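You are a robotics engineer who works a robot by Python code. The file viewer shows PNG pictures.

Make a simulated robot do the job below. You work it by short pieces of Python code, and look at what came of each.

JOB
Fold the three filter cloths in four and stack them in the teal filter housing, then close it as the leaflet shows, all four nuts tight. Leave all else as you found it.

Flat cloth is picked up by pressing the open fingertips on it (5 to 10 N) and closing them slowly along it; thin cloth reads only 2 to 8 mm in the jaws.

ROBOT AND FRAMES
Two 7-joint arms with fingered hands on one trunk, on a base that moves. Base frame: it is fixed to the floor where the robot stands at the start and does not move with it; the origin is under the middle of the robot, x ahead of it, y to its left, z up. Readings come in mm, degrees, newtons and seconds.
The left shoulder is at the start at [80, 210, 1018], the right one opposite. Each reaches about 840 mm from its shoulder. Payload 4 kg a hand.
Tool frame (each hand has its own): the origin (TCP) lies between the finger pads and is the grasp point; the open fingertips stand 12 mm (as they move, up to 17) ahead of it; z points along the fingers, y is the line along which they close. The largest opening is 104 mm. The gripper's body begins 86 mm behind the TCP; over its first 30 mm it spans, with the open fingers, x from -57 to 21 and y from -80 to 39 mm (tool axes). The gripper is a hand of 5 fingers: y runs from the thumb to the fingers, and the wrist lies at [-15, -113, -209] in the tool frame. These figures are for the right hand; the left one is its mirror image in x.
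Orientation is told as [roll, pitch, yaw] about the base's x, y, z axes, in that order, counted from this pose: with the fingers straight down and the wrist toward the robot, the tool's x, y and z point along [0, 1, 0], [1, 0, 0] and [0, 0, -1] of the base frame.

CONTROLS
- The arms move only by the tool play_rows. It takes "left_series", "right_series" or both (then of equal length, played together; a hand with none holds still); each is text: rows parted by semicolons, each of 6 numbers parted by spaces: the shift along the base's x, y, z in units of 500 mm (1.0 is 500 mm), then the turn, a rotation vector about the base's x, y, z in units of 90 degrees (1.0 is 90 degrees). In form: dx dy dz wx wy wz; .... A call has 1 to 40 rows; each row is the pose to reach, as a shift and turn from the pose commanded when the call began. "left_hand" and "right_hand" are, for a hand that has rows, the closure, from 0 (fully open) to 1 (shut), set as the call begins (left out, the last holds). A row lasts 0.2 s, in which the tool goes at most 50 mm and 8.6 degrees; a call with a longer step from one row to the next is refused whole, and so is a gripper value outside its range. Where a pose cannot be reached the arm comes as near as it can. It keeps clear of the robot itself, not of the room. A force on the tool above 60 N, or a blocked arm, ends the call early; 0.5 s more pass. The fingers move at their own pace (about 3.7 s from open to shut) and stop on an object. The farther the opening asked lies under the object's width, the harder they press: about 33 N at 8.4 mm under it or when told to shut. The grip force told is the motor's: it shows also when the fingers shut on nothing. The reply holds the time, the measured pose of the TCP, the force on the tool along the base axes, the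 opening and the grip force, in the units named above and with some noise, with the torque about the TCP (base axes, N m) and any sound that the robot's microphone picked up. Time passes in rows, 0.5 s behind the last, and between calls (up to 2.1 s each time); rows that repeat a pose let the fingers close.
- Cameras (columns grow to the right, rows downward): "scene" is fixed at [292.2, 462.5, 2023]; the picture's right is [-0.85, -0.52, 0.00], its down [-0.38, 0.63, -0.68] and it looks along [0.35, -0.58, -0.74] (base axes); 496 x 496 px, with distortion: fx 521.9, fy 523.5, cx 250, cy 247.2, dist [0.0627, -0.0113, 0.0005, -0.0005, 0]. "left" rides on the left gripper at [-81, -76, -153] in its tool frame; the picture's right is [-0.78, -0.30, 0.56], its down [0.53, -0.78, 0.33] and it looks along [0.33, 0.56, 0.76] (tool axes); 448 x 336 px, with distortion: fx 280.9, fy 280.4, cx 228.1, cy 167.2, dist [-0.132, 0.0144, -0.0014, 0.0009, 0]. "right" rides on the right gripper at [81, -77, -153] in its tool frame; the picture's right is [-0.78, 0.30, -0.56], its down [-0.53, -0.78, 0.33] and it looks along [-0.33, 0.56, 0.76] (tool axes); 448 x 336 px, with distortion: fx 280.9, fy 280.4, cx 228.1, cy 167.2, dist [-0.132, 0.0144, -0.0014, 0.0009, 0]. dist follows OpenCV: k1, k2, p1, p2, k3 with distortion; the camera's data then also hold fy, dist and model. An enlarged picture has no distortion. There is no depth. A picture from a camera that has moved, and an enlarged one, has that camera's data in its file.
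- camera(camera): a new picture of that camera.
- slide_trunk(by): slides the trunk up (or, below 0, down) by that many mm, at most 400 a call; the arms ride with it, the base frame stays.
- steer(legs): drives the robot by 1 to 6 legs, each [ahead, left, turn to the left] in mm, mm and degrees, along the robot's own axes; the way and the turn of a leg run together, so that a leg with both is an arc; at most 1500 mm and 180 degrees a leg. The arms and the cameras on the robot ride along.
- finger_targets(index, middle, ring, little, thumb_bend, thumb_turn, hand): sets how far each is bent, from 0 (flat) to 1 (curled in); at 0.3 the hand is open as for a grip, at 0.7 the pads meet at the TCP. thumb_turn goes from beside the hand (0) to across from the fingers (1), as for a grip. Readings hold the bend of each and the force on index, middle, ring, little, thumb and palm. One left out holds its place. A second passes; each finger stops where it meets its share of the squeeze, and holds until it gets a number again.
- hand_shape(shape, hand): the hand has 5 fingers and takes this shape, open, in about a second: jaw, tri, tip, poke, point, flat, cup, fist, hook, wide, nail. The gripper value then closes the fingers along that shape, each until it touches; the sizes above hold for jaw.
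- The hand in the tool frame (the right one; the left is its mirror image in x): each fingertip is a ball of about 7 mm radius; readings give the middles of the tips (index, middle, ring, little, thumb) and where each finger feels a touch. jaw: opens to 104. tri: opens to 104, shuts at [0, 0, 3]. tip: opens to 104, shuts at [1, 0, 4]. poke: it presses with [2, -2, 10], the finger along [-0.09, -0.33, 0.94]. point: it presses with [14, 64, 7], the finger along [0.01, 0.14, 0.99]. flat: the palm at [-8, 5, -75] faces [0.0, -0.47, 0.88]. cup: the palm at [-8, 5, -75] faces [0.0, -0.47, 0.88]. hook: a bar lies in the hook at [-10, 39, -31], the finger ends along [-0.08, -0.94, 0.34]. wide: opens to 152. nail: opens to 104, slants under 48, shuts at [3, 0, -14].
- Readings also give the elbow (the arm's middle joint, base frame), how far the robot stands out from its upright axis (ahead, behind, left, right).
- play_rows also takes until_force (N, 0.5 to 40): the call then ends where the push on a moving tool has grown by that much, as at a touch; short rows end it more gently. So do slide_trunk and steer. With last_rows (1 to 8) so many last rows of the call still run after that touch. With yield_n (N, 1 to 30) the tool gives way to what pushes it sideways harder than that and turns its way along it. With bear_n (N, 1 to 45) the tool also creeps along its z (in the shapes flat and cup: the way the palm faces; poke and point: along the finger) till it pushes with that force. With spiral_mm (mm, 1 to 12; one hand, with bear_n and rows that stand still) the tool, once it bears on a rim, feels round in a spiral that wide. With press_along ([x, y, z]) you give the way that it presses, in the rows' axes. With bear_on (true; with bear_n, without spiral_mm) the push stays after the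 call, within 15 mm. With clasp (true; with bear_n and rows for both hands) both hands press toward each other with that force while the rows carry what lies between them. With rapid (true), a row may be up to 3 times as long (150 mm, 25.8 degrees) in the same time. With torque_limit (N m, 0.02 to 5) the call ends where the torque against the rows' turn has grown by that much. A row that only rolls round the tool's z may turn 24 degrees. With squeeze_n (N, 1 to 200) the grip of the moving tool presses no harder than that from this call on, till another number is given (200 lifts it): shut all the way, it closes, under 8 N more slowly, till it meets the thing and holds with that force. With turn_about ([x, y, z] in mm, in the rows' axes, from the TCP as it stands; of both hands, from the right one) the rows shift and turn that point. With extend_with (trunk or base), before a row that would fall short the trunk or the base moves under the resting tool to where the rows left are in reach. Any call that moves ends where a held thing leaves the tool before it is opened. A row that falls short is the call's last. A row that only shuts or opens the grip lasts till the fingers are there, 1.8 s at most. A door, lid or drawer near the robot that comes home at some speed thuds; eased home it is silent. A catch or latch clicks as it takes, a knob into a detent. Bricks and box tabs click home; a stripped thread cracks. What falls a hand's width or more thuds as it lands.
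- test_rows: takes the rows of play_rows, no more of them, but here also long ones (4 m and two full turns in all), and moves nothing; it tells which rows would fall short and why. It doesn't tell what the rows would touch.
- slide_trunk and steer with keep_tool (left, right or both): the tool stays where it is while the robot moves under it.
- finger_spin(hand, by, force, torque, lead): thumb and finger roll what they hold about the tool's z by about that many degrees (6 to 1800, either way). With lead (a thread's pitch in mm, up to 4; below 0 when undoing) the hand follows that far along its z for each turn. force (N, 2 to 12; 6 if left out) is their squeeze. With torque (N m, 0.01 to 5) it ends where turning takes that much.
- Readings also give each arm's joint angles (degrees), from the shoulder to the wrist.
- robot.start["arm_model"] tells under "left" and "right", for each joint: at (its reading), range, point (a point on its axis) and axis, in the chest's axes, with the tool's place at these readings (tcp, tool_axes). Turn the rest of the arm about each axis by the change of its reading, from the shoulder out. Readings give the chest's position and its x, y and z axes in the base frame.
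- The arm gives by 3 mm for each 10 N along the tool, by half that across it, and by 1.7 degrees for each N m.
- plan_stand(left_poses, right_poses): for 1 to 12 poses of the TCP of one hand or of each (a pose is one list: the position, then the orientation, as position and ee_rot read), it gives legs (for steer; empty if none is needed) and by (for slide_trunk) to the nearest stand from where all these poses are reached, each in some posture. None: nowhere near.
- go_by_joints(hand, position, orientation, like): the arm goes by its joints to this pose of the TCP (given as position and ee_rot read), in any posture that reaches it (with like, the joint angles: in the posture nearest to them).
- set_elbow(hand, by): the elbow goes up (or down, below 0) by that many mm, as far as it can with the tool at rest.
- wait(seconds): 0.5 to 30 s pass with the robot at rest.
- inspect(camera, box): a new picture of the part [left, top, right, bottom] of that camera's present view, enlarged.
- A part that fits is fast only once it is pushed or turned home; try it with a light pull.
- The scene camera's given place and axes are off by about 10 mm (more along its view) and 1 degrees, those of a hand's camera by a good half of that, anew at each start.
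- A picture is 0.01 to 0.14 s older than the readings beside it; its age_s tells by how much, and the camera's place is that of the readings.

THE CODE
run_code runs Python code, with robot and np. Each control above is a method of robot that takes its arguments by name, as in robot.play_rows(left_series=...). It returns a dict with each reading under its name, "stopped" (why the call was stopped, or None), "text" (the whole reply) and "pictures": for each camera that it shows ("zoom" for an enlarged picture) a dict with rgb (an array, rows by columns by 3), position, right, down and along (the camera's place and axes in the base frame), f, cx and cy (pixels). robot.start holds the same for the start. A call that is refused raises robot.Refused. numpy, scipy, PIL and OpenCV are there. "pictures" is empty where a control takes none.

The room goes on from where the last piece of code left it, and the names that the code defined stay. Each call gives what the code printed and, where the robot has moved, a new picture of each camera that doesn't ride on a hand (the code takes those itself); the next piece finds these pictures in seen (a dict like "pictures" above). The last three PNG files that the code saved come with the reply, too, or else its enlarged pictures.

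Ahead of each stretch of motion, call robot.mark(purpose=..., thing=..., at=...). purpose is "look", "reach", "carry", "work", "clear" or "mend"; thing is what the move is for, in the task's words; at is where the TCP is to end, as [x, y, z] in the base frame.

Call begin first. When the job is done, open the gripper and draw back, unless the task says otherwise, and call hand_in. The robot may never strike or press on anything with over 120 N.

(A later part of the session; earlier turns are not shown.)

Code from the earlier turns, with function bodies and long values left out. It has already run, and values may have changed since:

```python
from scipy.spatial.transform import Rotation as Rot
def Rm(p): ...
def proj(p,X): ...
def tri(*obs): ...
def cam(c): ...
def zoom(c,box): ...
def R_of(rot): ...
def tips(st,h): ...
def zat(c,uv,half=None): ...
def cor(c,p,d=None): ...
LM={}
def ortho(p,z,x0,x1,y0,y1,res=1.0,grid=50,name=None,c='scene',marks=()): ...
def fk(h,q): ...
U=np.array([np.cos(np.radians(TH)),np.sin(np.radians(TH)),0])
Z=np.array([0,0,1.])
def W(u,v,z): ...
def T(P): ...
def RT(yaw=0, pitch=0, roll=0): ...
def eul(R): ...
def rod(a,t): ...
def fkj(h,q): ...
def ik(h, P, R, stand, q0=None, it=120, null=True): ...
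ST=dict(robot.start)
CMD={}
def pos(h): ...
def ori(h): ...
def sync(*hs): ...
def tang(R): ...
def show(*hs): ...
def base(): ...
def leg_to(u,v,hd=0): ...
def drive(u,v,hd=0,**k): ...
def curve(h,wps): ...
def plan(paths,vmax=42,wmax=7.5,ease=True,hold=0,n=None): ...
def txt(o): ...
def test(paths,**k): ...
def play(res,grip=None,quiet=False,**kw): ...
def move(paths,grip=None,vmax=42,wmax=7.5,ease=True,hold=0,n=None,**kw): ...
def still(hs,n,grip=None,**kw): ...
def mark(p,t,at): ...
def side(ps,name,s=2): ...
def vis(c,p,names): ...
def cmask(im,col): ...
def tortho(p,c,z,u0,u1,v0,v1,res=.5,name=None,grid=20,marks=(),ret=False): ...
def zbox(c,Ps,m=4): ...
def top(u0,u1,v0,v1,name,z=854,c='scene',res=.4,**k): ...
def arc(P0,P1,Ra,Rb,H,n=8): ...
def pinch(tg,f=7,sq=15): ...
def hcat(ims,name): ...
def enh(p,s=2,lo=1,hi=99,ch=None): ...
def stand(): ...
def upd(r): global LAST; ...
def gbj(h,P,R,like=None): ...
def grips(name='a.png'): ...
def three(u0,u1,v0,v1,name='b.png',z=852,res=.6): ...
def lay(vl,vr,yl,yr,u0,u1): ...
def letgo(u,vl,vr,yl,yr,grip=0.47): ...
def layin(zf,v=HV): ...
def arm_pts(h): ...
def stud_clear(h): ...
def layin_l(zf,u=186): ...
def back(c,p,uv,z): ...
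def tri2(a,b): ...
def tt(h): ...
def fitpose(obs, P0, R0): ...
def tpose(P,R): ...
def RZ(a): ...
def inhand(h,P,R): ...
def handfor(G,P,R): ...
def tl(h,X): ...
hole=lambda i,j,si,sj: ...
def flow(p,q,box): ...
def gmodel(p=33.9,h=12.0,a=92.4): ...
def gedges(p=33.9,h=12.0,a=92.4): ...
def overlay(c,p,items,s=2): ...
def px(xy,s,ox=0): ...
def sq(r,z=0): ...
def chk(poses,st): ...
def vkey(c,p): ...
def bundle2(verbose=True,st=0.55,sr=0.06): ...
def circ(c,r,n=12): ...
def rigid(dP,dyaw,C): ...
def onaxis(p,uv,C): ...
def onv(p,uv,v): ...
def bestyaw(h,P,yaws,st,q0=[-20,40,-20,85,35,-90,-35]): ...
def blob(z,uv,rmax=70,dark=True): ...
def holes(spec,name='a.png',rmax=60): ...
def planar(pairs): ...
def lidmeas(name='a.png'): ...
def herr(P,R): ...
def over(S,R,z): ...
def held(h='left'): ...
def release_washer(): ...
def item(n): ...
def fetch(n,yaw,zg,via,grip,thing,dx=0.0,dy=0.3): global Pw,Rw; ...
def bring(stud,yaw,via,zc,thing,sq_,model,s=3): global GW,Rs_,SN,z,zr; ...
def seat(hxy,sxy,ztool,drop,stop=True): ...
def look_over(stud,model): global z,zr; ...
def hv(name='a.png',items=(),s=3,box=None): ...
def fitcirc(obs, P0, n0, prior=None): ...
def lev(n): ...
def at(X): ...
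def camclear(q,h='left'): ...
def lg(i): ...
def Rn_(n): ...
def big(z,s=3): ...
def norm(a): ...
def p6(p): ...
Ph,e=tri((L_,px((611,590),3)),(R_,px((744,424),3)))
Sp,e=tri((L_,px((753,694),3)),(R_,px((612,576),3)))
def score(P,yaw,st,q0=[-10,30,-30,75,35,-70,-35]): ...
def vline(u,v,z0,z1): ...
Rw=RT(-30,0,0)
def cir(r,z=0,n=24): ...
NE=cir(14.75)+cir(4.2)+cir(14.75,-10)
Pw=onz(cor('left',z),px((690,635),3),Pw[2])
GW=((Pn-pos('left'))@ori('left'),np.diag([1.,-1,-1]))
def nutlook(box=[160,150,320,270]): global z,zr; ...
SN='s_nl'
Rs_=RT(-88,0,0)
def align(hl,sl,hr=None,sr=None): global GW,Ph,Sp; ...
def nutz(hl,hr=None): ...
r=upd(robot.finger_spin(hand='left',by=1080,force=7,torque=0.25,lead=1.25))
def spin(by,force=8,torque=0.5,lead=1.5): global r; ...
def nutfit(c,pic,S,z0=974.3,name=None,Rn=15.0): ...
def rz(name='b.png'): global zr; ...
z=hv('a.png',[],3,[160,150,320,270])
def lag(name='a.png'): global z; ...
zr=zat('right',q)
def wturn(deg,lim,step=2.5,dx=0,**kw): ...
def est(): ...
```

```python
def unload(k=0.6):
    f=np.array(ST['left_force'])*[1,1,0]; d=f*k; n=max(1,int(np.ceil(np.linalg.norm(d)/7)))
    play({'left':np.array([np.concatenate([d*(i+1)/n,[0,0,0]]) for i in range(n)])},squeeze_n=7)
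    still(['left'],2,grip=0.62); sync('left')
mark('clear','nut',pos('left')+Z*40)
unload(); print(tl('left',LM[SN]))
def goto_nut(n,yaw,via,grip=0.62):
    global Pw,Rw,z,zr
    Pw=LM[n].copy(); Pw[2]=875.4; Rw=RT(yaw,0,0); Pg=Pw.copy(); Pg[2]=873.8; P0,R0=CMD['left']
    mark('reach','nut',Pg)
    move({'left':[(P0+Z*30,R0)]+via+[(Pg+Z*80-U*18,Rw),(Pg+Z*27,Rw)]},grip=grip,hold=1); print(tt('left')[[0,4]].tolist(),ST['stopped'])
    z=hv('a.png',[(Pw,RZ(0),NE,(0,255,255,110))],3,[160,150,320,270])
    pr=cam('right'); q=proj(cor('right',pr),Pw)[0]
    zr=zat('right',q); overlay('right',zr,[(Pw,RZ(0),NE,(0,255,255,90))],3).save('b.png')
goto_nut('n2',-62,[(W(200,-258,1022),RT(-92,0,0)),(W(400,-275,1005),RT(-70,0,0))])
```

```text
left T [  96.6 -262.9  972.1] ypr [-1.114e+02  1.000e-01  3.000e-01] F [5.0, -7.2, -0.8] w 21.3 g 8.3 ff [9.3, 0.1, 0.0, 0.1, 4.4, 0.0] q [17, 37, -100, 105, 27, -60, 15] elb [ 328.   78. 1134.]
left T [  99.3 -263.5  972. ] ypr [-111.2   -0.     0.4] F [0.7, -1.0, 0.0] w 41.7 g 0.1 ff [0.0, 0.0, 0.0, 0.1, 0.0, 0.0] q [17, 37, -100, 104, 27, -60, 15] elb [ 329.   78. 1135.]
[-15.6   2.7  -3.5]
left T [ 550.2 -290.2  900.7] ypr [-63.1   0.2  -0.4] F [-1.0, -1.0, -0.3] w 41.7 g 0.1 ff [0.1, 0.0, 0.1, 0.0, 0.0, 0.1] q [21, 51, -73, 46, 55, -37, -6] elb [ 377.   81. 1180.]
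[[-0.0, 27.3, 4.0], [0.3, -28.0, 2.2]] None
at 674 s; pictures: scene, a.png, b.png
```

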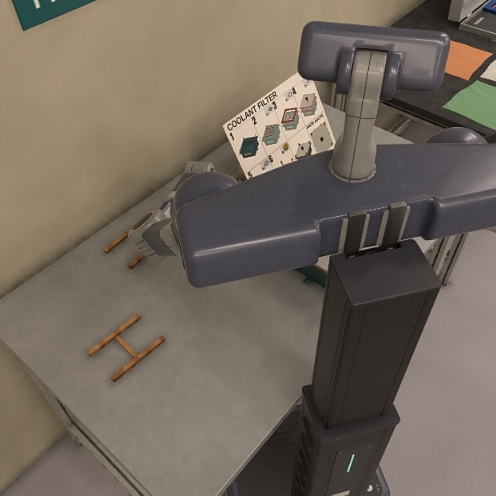

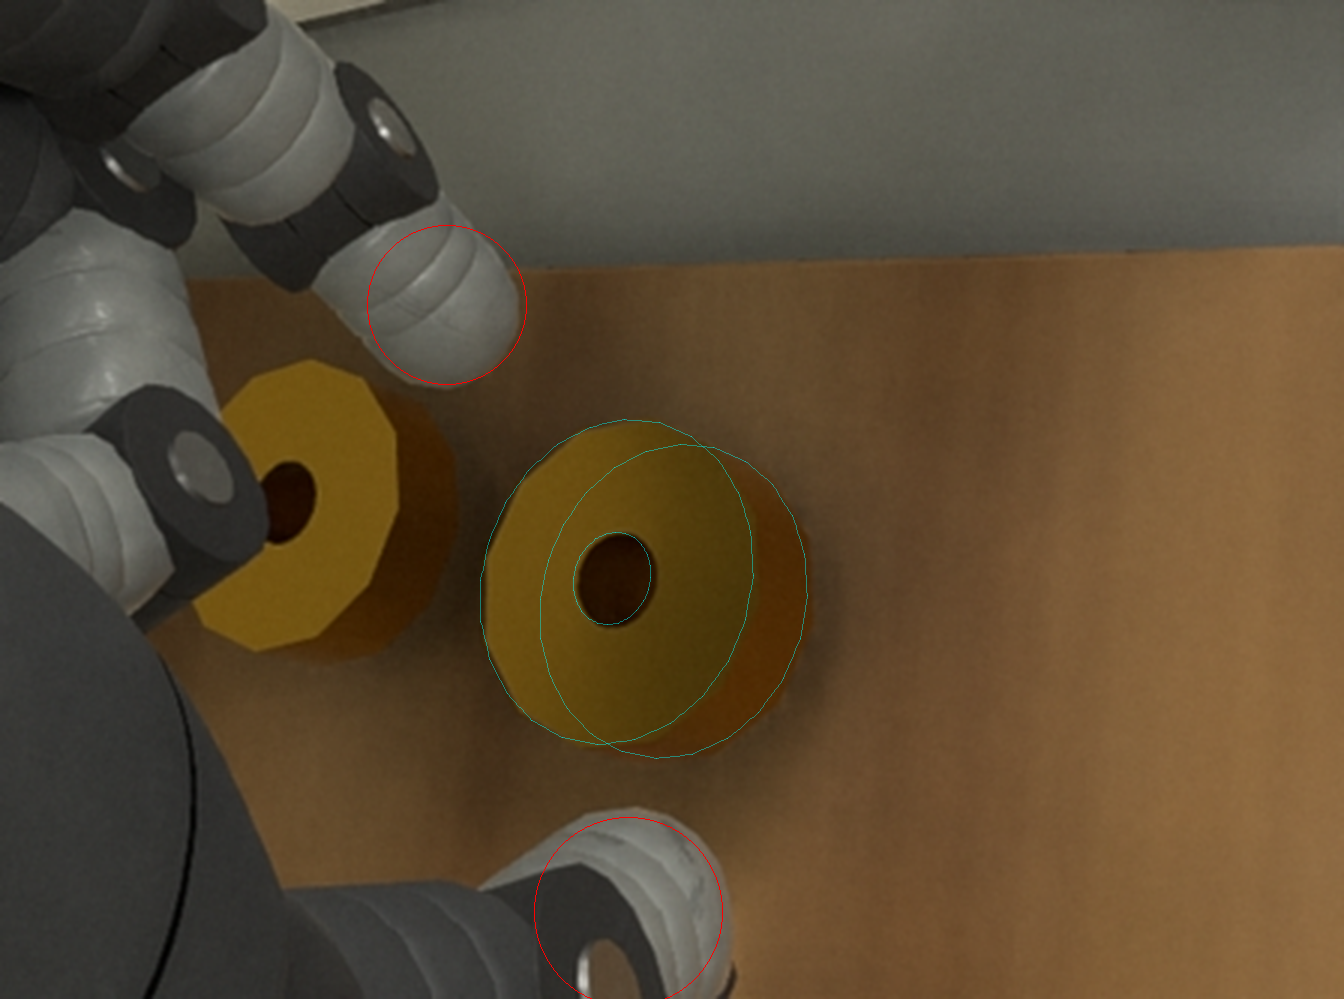

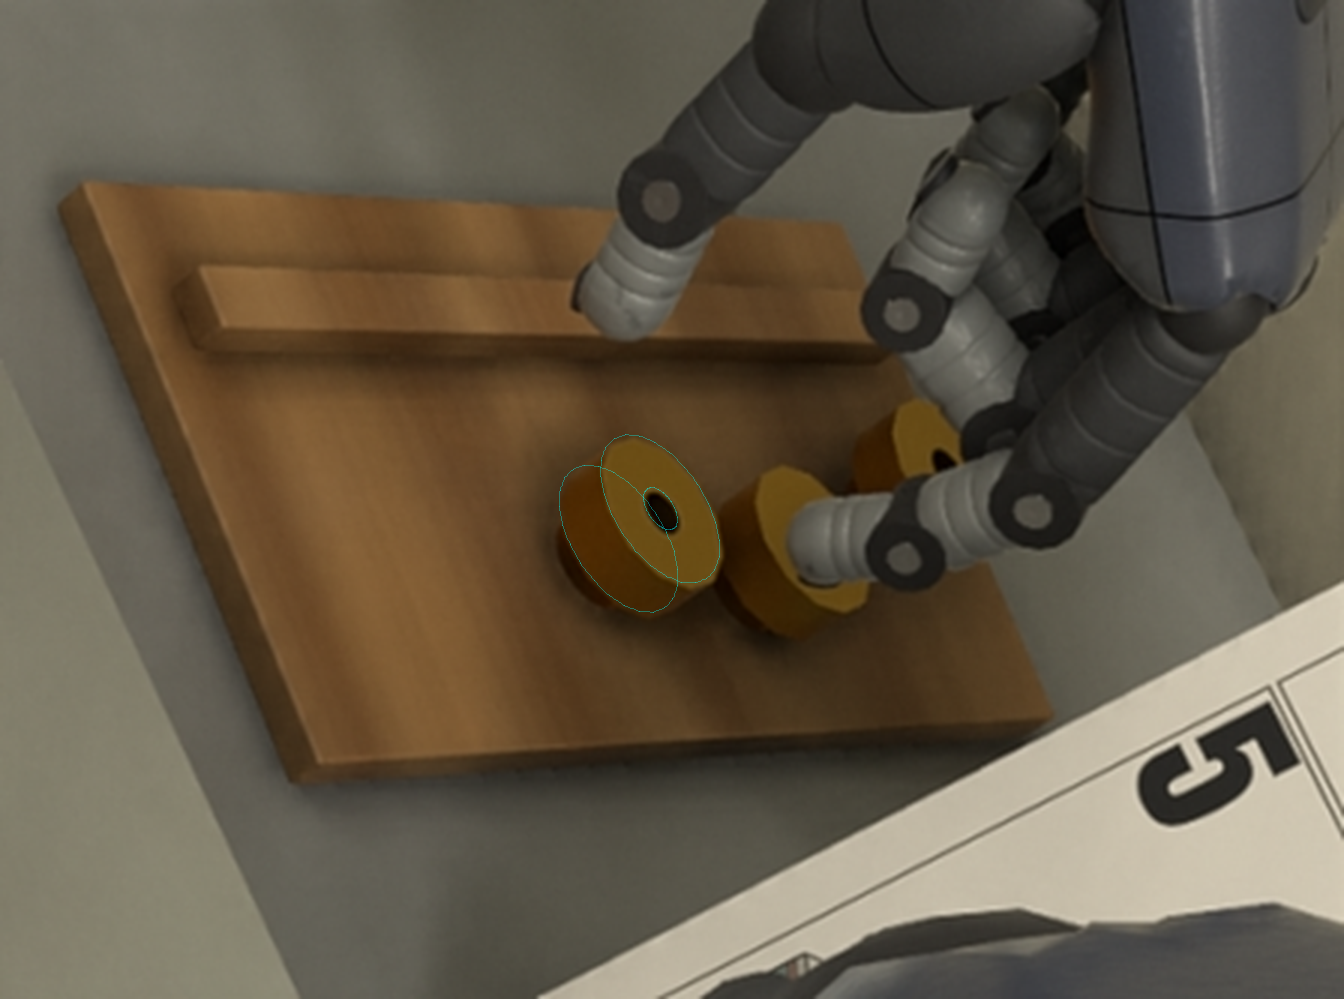

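```python
pl=cam('left'); print('now',((np.array(pl['position'])-pos('left'))@ori('left')).round(2))
s0=robot.start; P=np.array(s0['left_position']); R=R_of(s0['left_ee_rot'])
if 'left' in s0.get('pictures',{}): 
    p=s0['pictures']['left']; print('start',((np.array(p['position'])-P)@R).round(2))
print(robot.test_rows(left_series='0 0 0 0 0 0')['text']); print(tips(ST,'left').round(1)[[0,4]])
Pw,e=tri((cor('left',z),px((617,581),3)),(cor('right',zr),px((662,511),3))); print(T(Pw).round(1),e)
```

```text
now [ -80.25  -78.44 -152.62]
start [ -79.47  -76.28 -152.54]
every row is in reach
left fingertips at the last pose, as now bent (base frame): [[1006.0, -493.0, 897.0], [1006.0, -461.0, 948.0], [1020.0, -453.0, 956.0], [1031.0, -448.0, 963.0], [990.0, -441.0, 898.0]]
[[1006.3 -493.   896.8]
 [ 990.3 -440.1  898.4]]
[ 556.8 -294.4  875.2] [0.4, 0.4]
at 674 s; pictures: scene
```

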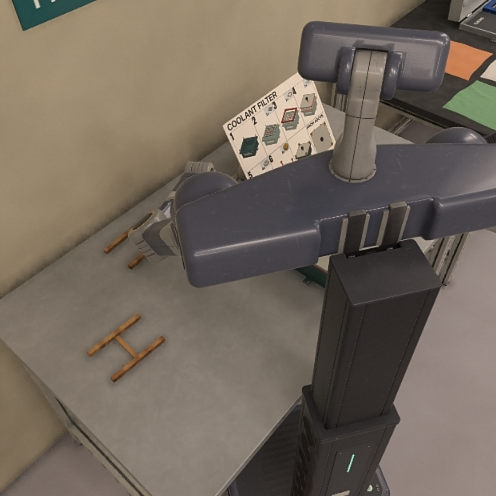

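```python
def take(stud,yaw,via,zc=1017):
    global GW,SN,Rs_
    Pg=Pw-0.3*Rw[:,1]; Pg[2]=873.8
    sync('left'); move({'left':[(Pg+Z*14,Rw),(Pg,Rw)]},vmax=9,hold=1); print('nut in hand',tl('left',Pw))
    if np.linalg.norm(tl('left',Pw)[:2])>2.5: print('OFF'); return
    SN=stud; mark('carry','nut',LM[SN]+Z*3)
    still(['left'],4,grip=1.0,squeeze_n=7); ff=ST['left_finger forces']
    print(tt('left')[[0,4]].tolist(),ST.get('left_touch'))
    if min(ff[0],ff[4])<1.5: print('NO GRIP'); return
    GW=(np.array([tl('left',Pw)[0],1.0,-1.2]),np.diag([1.,-1,-1]))
    Rs_=RT(yaw,0,0); P0,R0=CMD['left']
    move({'left':[(P0+Z*18,R0)]+via+[(over(LM[SN],Rs_,zc),Rs_)]},vmax=34,hold=1); nutlook()
Pw[2]=875.4
take('s_fr',-75,[(W(510,-292,975),RT(-62,0,0)),(W(385,-335,1030),RT(-66,0,0)),(W(305,-445,1029),RT(-73,0,0))])
```

```text
left T [ 556.7 -294.8  873.9] ypr [-61.7  -0.3  -0.1] F [-0.2, -1.1, 1.2] w 41.7 g 0.2 ff [0.1, 0.0, 0.1, 0.0, 0.0, 0.0] q [16, 51, -71, 38, 57, -33, -9] elb [ 372.   60. 1178.]
nut in hand [ 0.3 -0.3 -1.5]
left T [ 556.7 -294.5  873.9] ypr [-61.7  -0.2  -0.1] F [0.0, -1.3, 1.0] w 26.2 g 6.7 ff [5.4, 0.0, 0.0, 0.0, 5.4, 0.1] q [16, 51, -71, 38, 57, -33, -9] elb [ 372.   60. 1178.]
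[[-1.0, 18.8, 4.5], [-0.2, -19.8, 3.3]] [[0.0, 14.2, 2.8], None, None, None, [-1.9, -13.9, 3.6]]
left T [ 293.3 -467.  1017.3] ypr [-74.9  -0.1   0.1] F [0.3, -0.6, -0.9] w 26.2 g 7.6 ff [5.4, 0.0, 0.0, 0.1, 5.3, 0.0] q [-12, 61, -71, 58, 38, -56, 30] elb [ 342.  -57. 1221.]
[[0.4, 18.5, 4.2], [-0.2, -19.8, 3.3]] [[-0.5, 14.5, 3.6], None, None, None, [-1.6, -14.0, 3.0]] None
right px [298. 147.]
at 681 s; pictures: scene, a.png, b.png
```

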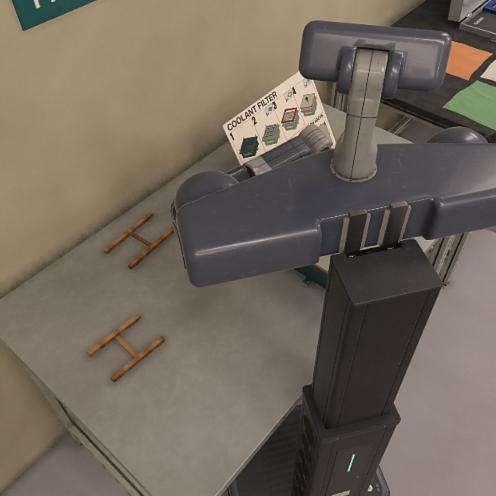

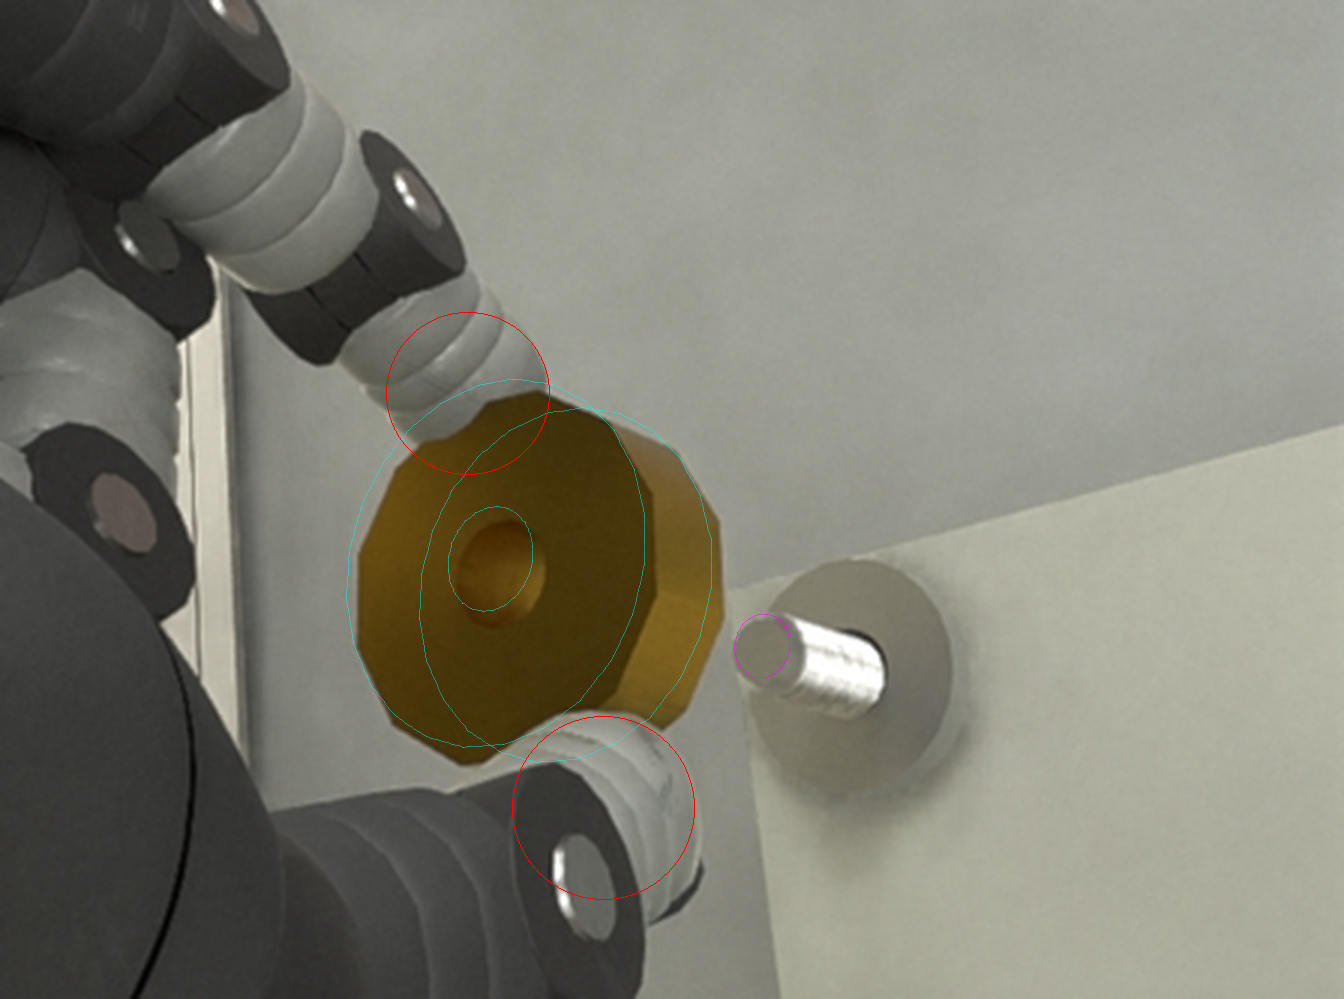

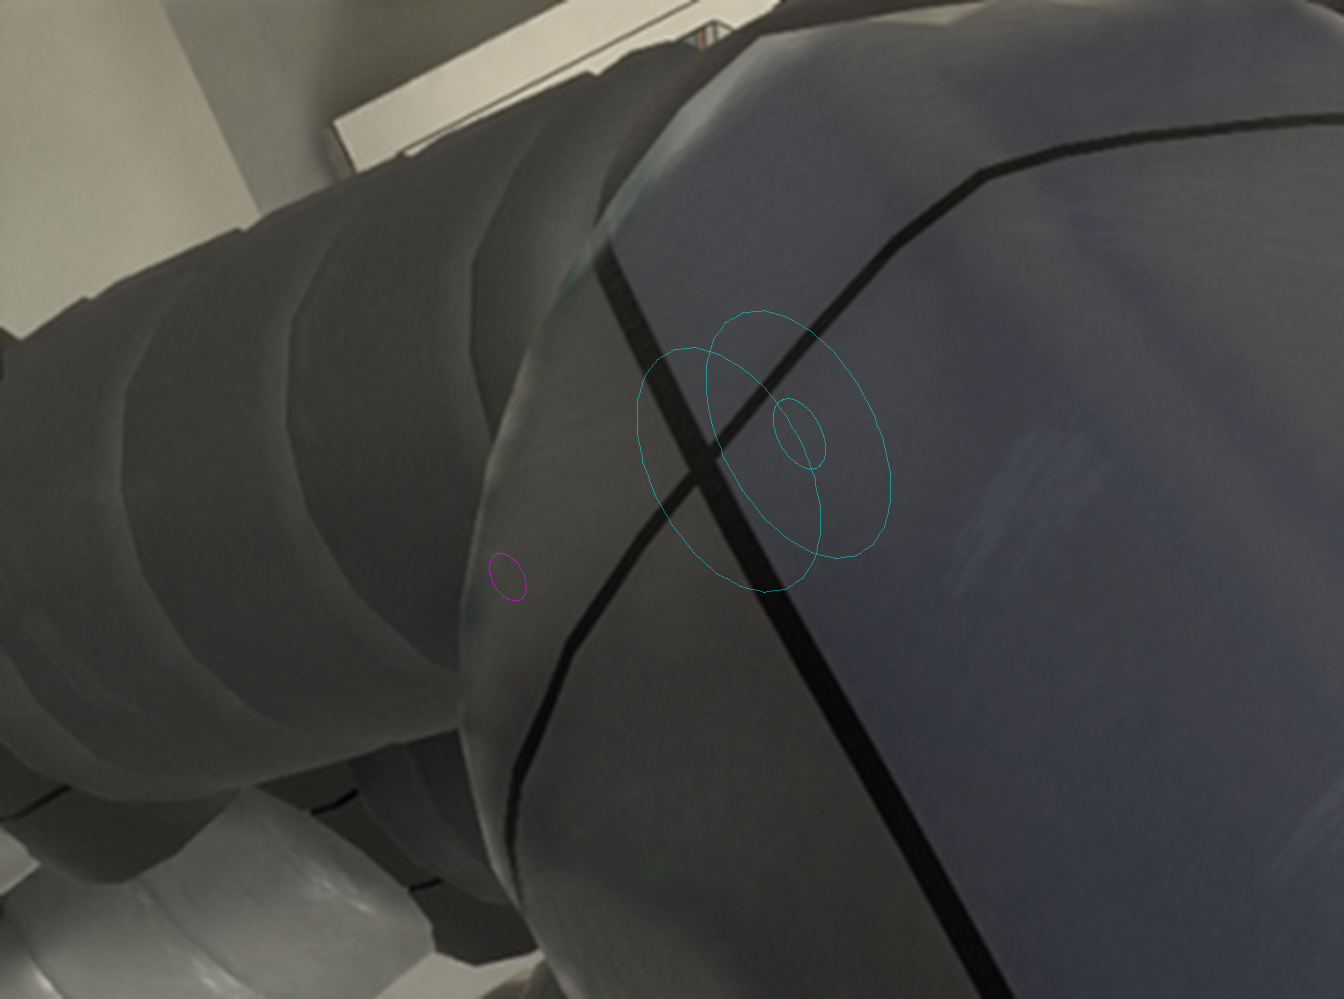

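```python
def seton():
    P0,R0=CMD['left']; d=Sp-Ph; P1=P0+d     # nut's top level with the stud tip
    move({'left':[(P1+Z*26,None),(P1+Z*19,None)]},vmax=7,quiet=True)
    P2=CMD['left'][0]
    move({'left':[(P2-Z*14.5,None)]},vmax=3.5,ease=False,until_force=6); print(ST['stopped'])
    still(['left'],3,bear_n=4); print('nut top over stud tip',round(pos('left')[2]-P1[2],1),ST['left_mean force'])
    nutlook()
align((502,574),(764,647)); seton()
```

```text
tool [ 293.1 -467.  1017. ] hole [ 292.8 -466.5 1018.2] stud [ 293.  -467.2  975.3] in hand [-0.1 -0.6 -1.2]
left T [ 293.2 -467.5  979.2] ypr [-74.9  -0.    0.1] F [0.7, -2.3, 0.4] w 26.2 g 7.3 ff [5.5, 0.0, 0.0, 0.1, 5.0, 0.1] q [-13, 58, -71, 54, 36, -51, 29] elb [ 332.  -56. 1207.]
None
left T [ 293.4 -467.7  976.9] ypr [-74.9   0.1   0. ] F [0.9, -2.2, 2.9] w 25.9 g 6.7 ff [6.0, 0.0, 0.1, 0.1, 5.6, 0.0] q [-13, 57, -71, 53, 36, -50, 29] elb [ 331.  -56. 1206.]
nut top over stud tip 2.8 [0.73, -1.49, 1.04]
[[0.4, 18.5, 4.2], [-0.2, -19.8, 3.3]] [[0.6, 13.7, 4.1], None, None, None, [-1.1, -13.5, 2.9]] None
right px [290. 151.]
at 685 s; pictures: scene, a.png, b.png
```

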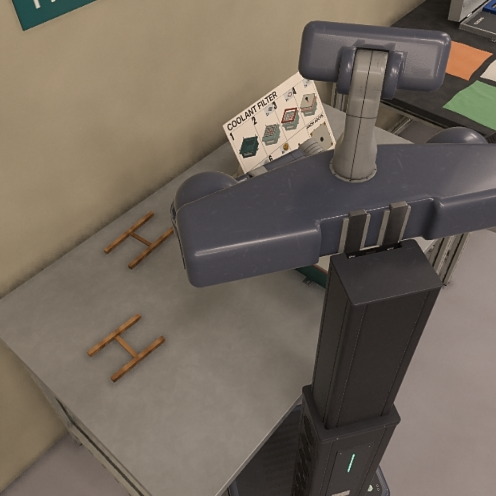

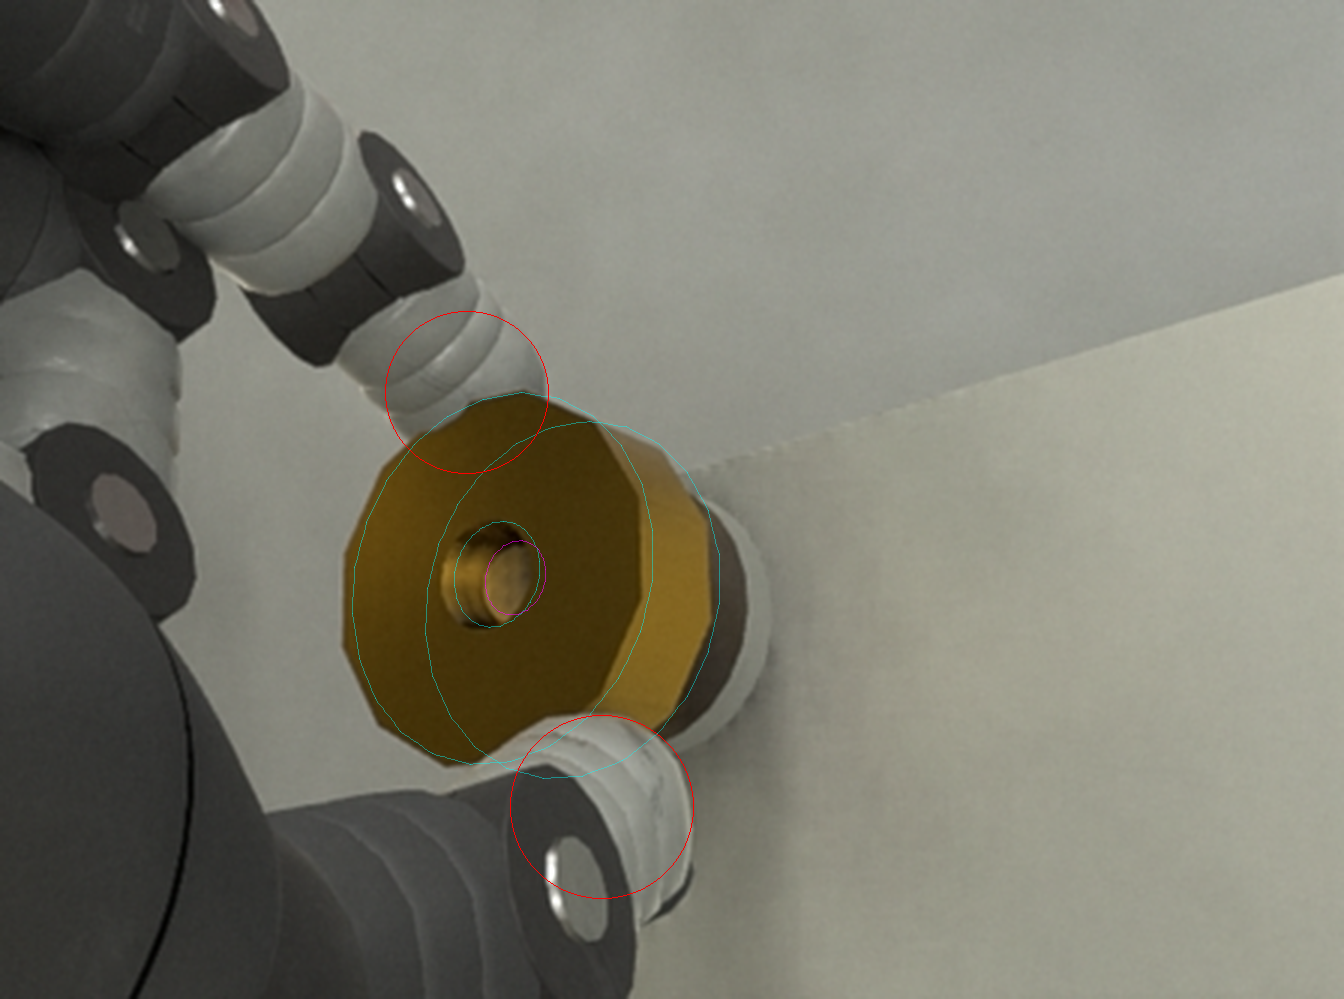

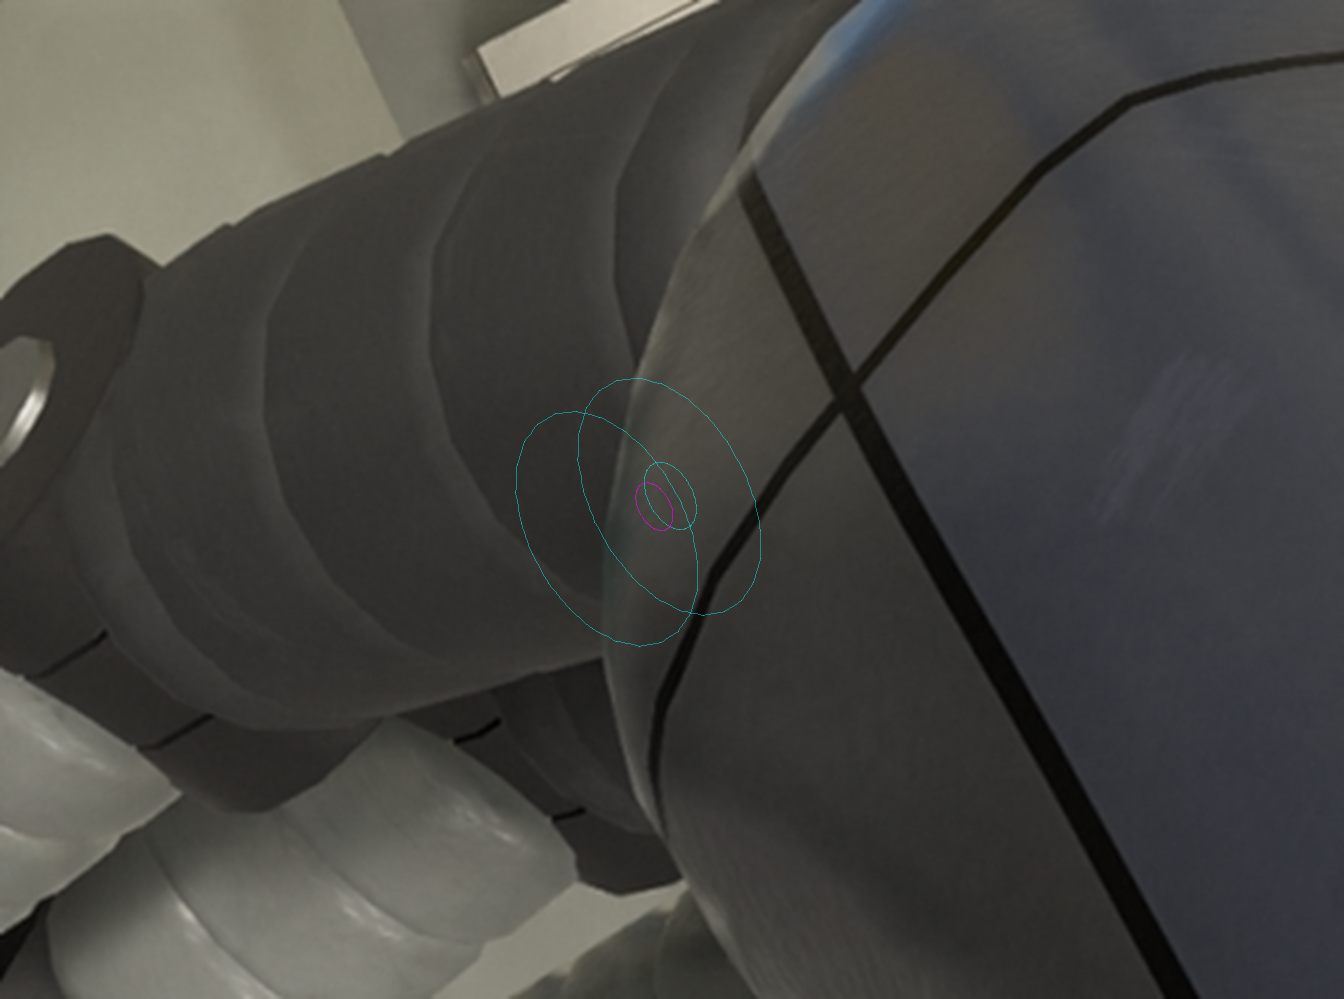

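```python
def spin(by,force=8,lead=1.25,**k):
    global r
    t0=ST['time_s']; r=upd(robot.finger_spin(hand='left',by=by,force=force,lead=lead,**k)); sync('left')
    print('took',round(ST['time_s']-t0,1),[l for l in r['text'].split('\n') if not l.startswith(('left_','right_','trunk','robot x','stands','chest'))],r['stopped']); show('left')
z=zoom('left',[160,150,320,270]); print(nutfit('left',z,LM[SN],979.3))
mark('work','nut',pos('left')-Z*5)
spin(1140,8); lag()
```

```text
(np.float64(978.93), np.float64(10.6), np.float64(-0.45), np.float64(12.7))
>> None ['fingers rolled: 1138.0', 'strokes: 30']
took 59.3 ['time_s: 744.4', 'fingers rolled: 1138.0', 'strokes: 30'] None
left T [ 293.5 -467.9  971.6] ypr [-74.9  -0.    0.1] F [-0.7, -1.1, -1.0] w 34.4 g 0.1 ff [0.1, 0.0, 0.1, 0.0, 0.1, 0.0] q [-14, 57, -71, 52, 36, -50, 29] elb [ 330.  -56. 1205.]
nut z 974.37 phase 14.1  nut-in-hand 29.0 cost 4
at 744 s; pictures: scene, a.png
```

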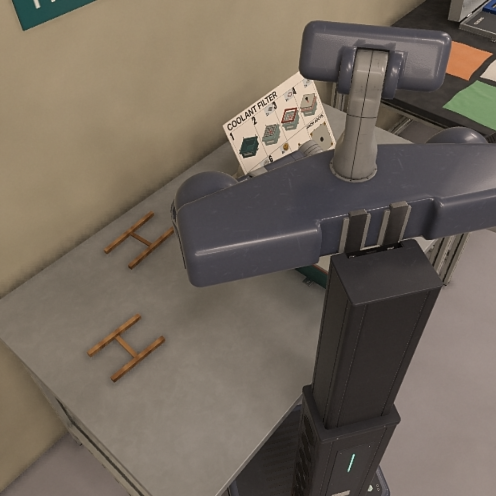

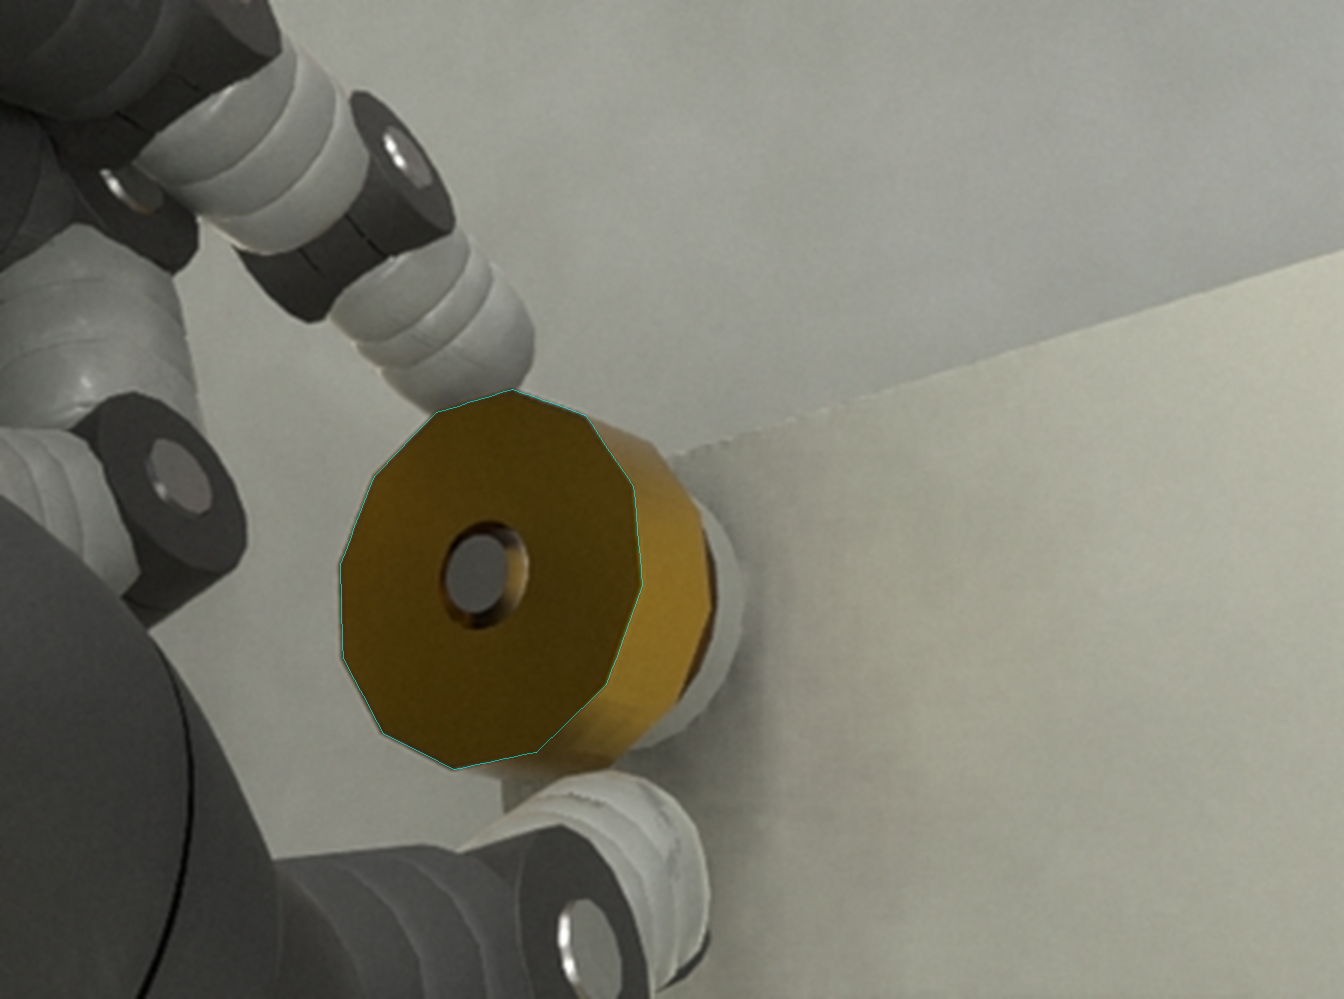

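```python
spin(190,12); lag()
```

```text
>> it turns too hard, or the strokes slip, at about 0.16 N m ['fingers rolled: 182.0', 'strokes: 7', 'stopped: it turns too hard, or the strokes slip, at about 0.16 N m']
took 16.6 ['time_s: 761.0', 'fingers rolled: 182.0', 'strokes: 7', 'stopped: it turns too hard, or the strokes slip, at about 0.16 N m'] it turns too hard, or the strokes slip, at about 0.16 N m
left T [ 293.1 -467.5  972.1] ypr [-74.8  -0.1  -0. ] F [0.5, -1.7, 0.3] w 36.9 g 0.1 ff [0.0, 0.1, 0.1, 0.0, 0.0, 0.0] q [-14, 57, -71, 52, 36, -50, 29] elb [ 330.  -56. 1205.]
nut z 973.94 phase 19.0  nut-in-hand 3.8 cost 6
at 761 s; pictures: scene, a.png
```

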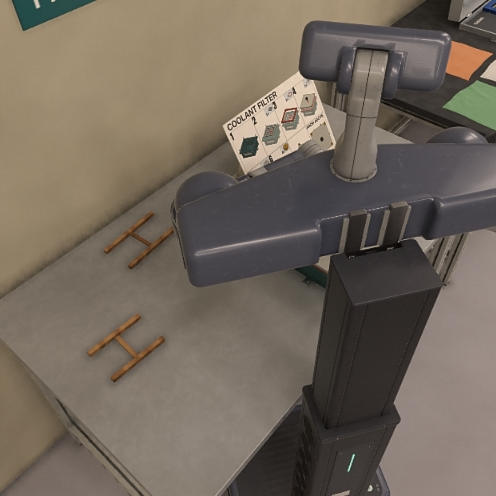

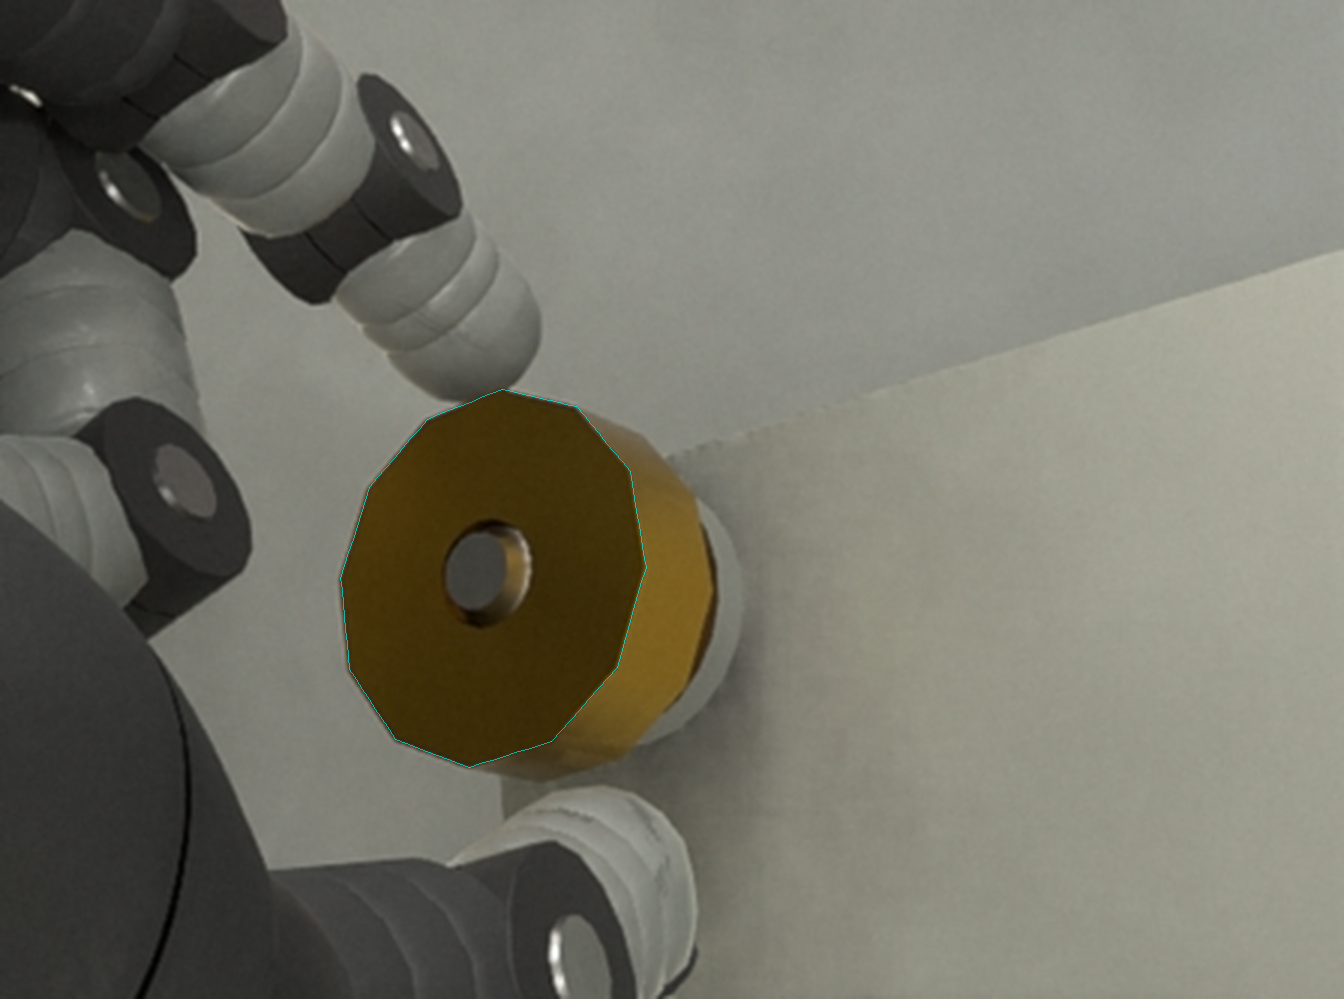

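```python
def hard(a=3.5):
    sync('left'); P0,R0=CMD['left']; Pg=LM[SN]-R0@np.array([-a,0.8,0]); Pg[2]=972.2
    move({'left':[(Pg,None)]},n=2,ease=False,quiet=True)
    still(['left'],5,grip=1.0,squeeze_n=200); print('nut',tl('left',LM[SN])); lag(None)
hard()
wturn(20,0.6); lag(); est()
```

```text
left T [ 296.2 -465.7  972.1] ypr [-74.7  -0.1  -0. ] F [-0.6, -0.4, -0.9] w 20.2 g 33.1 ff [29.0, 0.0, 0.0, 0.0, 29.4, 0.0] q [-13, 57, -71, 53, 36, -50, 29] elb [ 331.  -54. 1204.]
nut [-3.3  0.9 -3.2]
nut z 973.94 phase 19.7  nut-in-hand 4.4 cost 21
left T [ 303.9 -466.4  971.9] ypr [-94.1  -0.1   0.3] F [8.1, -1.6, -0.5] w 19.3 g 32.8 ff [25.0, 0.0, 0.1, 0.0, 24.8, 0.1] q [-12, 58, -68, 47, 56, -46, -6] elb [ 336.  -53. 1209.]
turned 19.4 torque [0.14, -0.03, 0.28] -> [0.3, -0.13, 0.3] None []
[[-0.2, 17.7, 2.8], [0.8, -13.8, 1.2]] [[-1.9, 13.0, 3.1], None, None, None, [-1.4, -10.6, 0.8]] nut [-10.5   1.8  -3.4] F tool [ 8.2 -0.4  0.5]
nut z 973.03 phase 17.6  nut-in-hand 21.7 cost 21
est torque 0.03 [ -4.8 -27.8] [-3.4 28.2]
at 766 s; pictures: scene, a.png
```

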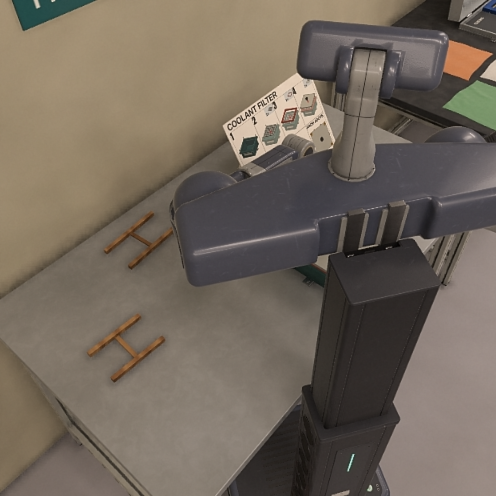

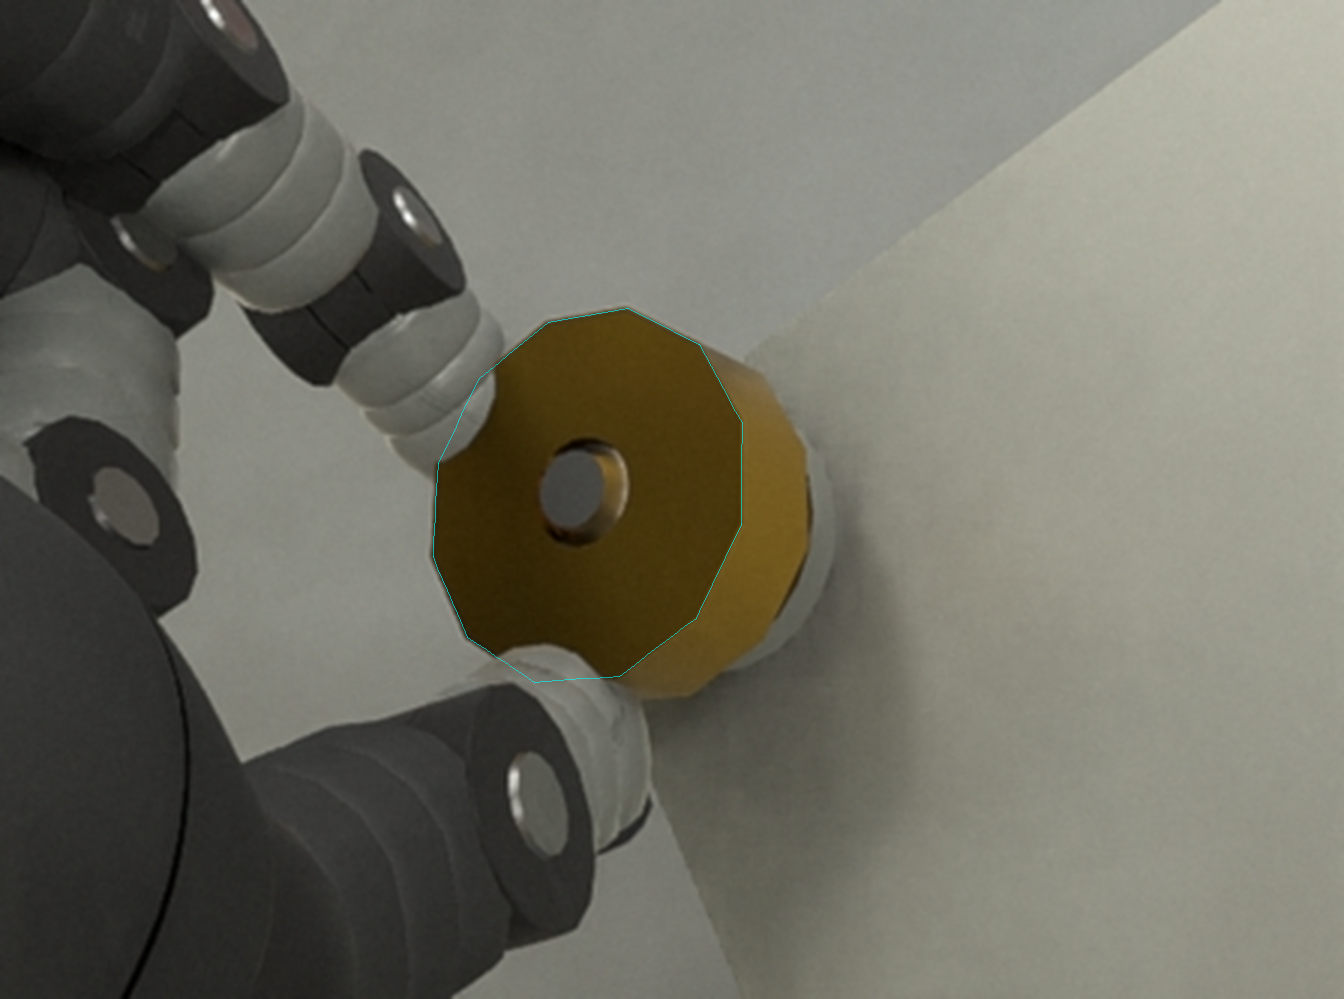

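```python
def push(dx,deg=0.0,step=2.5):
    n=int(np.ceil(abs(dx)/step)); e=pos('left')-LM[SN]; e[2]=0; ex=ori('left')[:,0]*[1,1,0]
    rows=np.array([np.concatenate([Rot.from_euler('z',-deg*t,degrees=True).apply(e+ex*dx*t)-e,[0,0,-deg*t]]) for t in np.linspace(1/n,1,n)],float)
    t0=ST['left_ft_torque']; play({'left':rows}); print('torque',t0,'->',ST['left_ft_torque'],ST['stopped'],[l for l in ST['text'].split('\n') if 'sound' in l or 'heard' in l])
    print(tt('left')[[0,4]].tolist(),ST.get('left_touch'),'nut',tl('left',LM[SN]),'F tool',(np.array(ST['left_force'])@ori('left')).round(1))
push(-11,2); lag(); est()
```

```text
>> stopped in row 5 (left hand): the held thing left the tool; the commanded pose is now the measured one ['stopped in row 5 (left hand): the held thing left the tool; the commanded pose is now the measured one']
left T [ 290.6 -473.6  981.9] ypr [-96.4   1.6   0.4] F [-3.4, -2.5, 7.2] w 3.1 g 24.8 ff [0.0, 0.0, 0.1, 0.0, 9.0, 0.0] q [-12, 58, -68, 48, 58, -45, -9] elb [ 335.  -55. 1210.]
torque [0.3, -0.13, 0.3] -> [0.2, 0.0, 0.16] stopped in row 5 (left hand): the held thing left the tool; the commanded pose is now the measured one []
[[-1.2, 14.9, 5.0], [-1.0, 4.3, -0.4]] [None, None, None, None, [-3.7, 2.7, 8.4]] nut [ 1.8 -6.7  6.5] F tool [-2.5  3.5 -7.1]
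nut z 973.02 phase 4.8  nut-in-hand 11.2 cost 83
Traceback (most recent call last):
  File "code234", line 6, in <module>
    push(-11,2); lag(); est()
                        ~~~^^
  File "code226", line 3, in est
    a=np.array(t[0][:2])-S; b=np.array(t[4][:2])-S; na=a/np.linalg.norm(a); nb=b/np.linalg.norm(b)
               ~~~~^^^^
TypeError: 'NoneType' object is not subscriptable
at 768 s; pictures: scene, a.png
```

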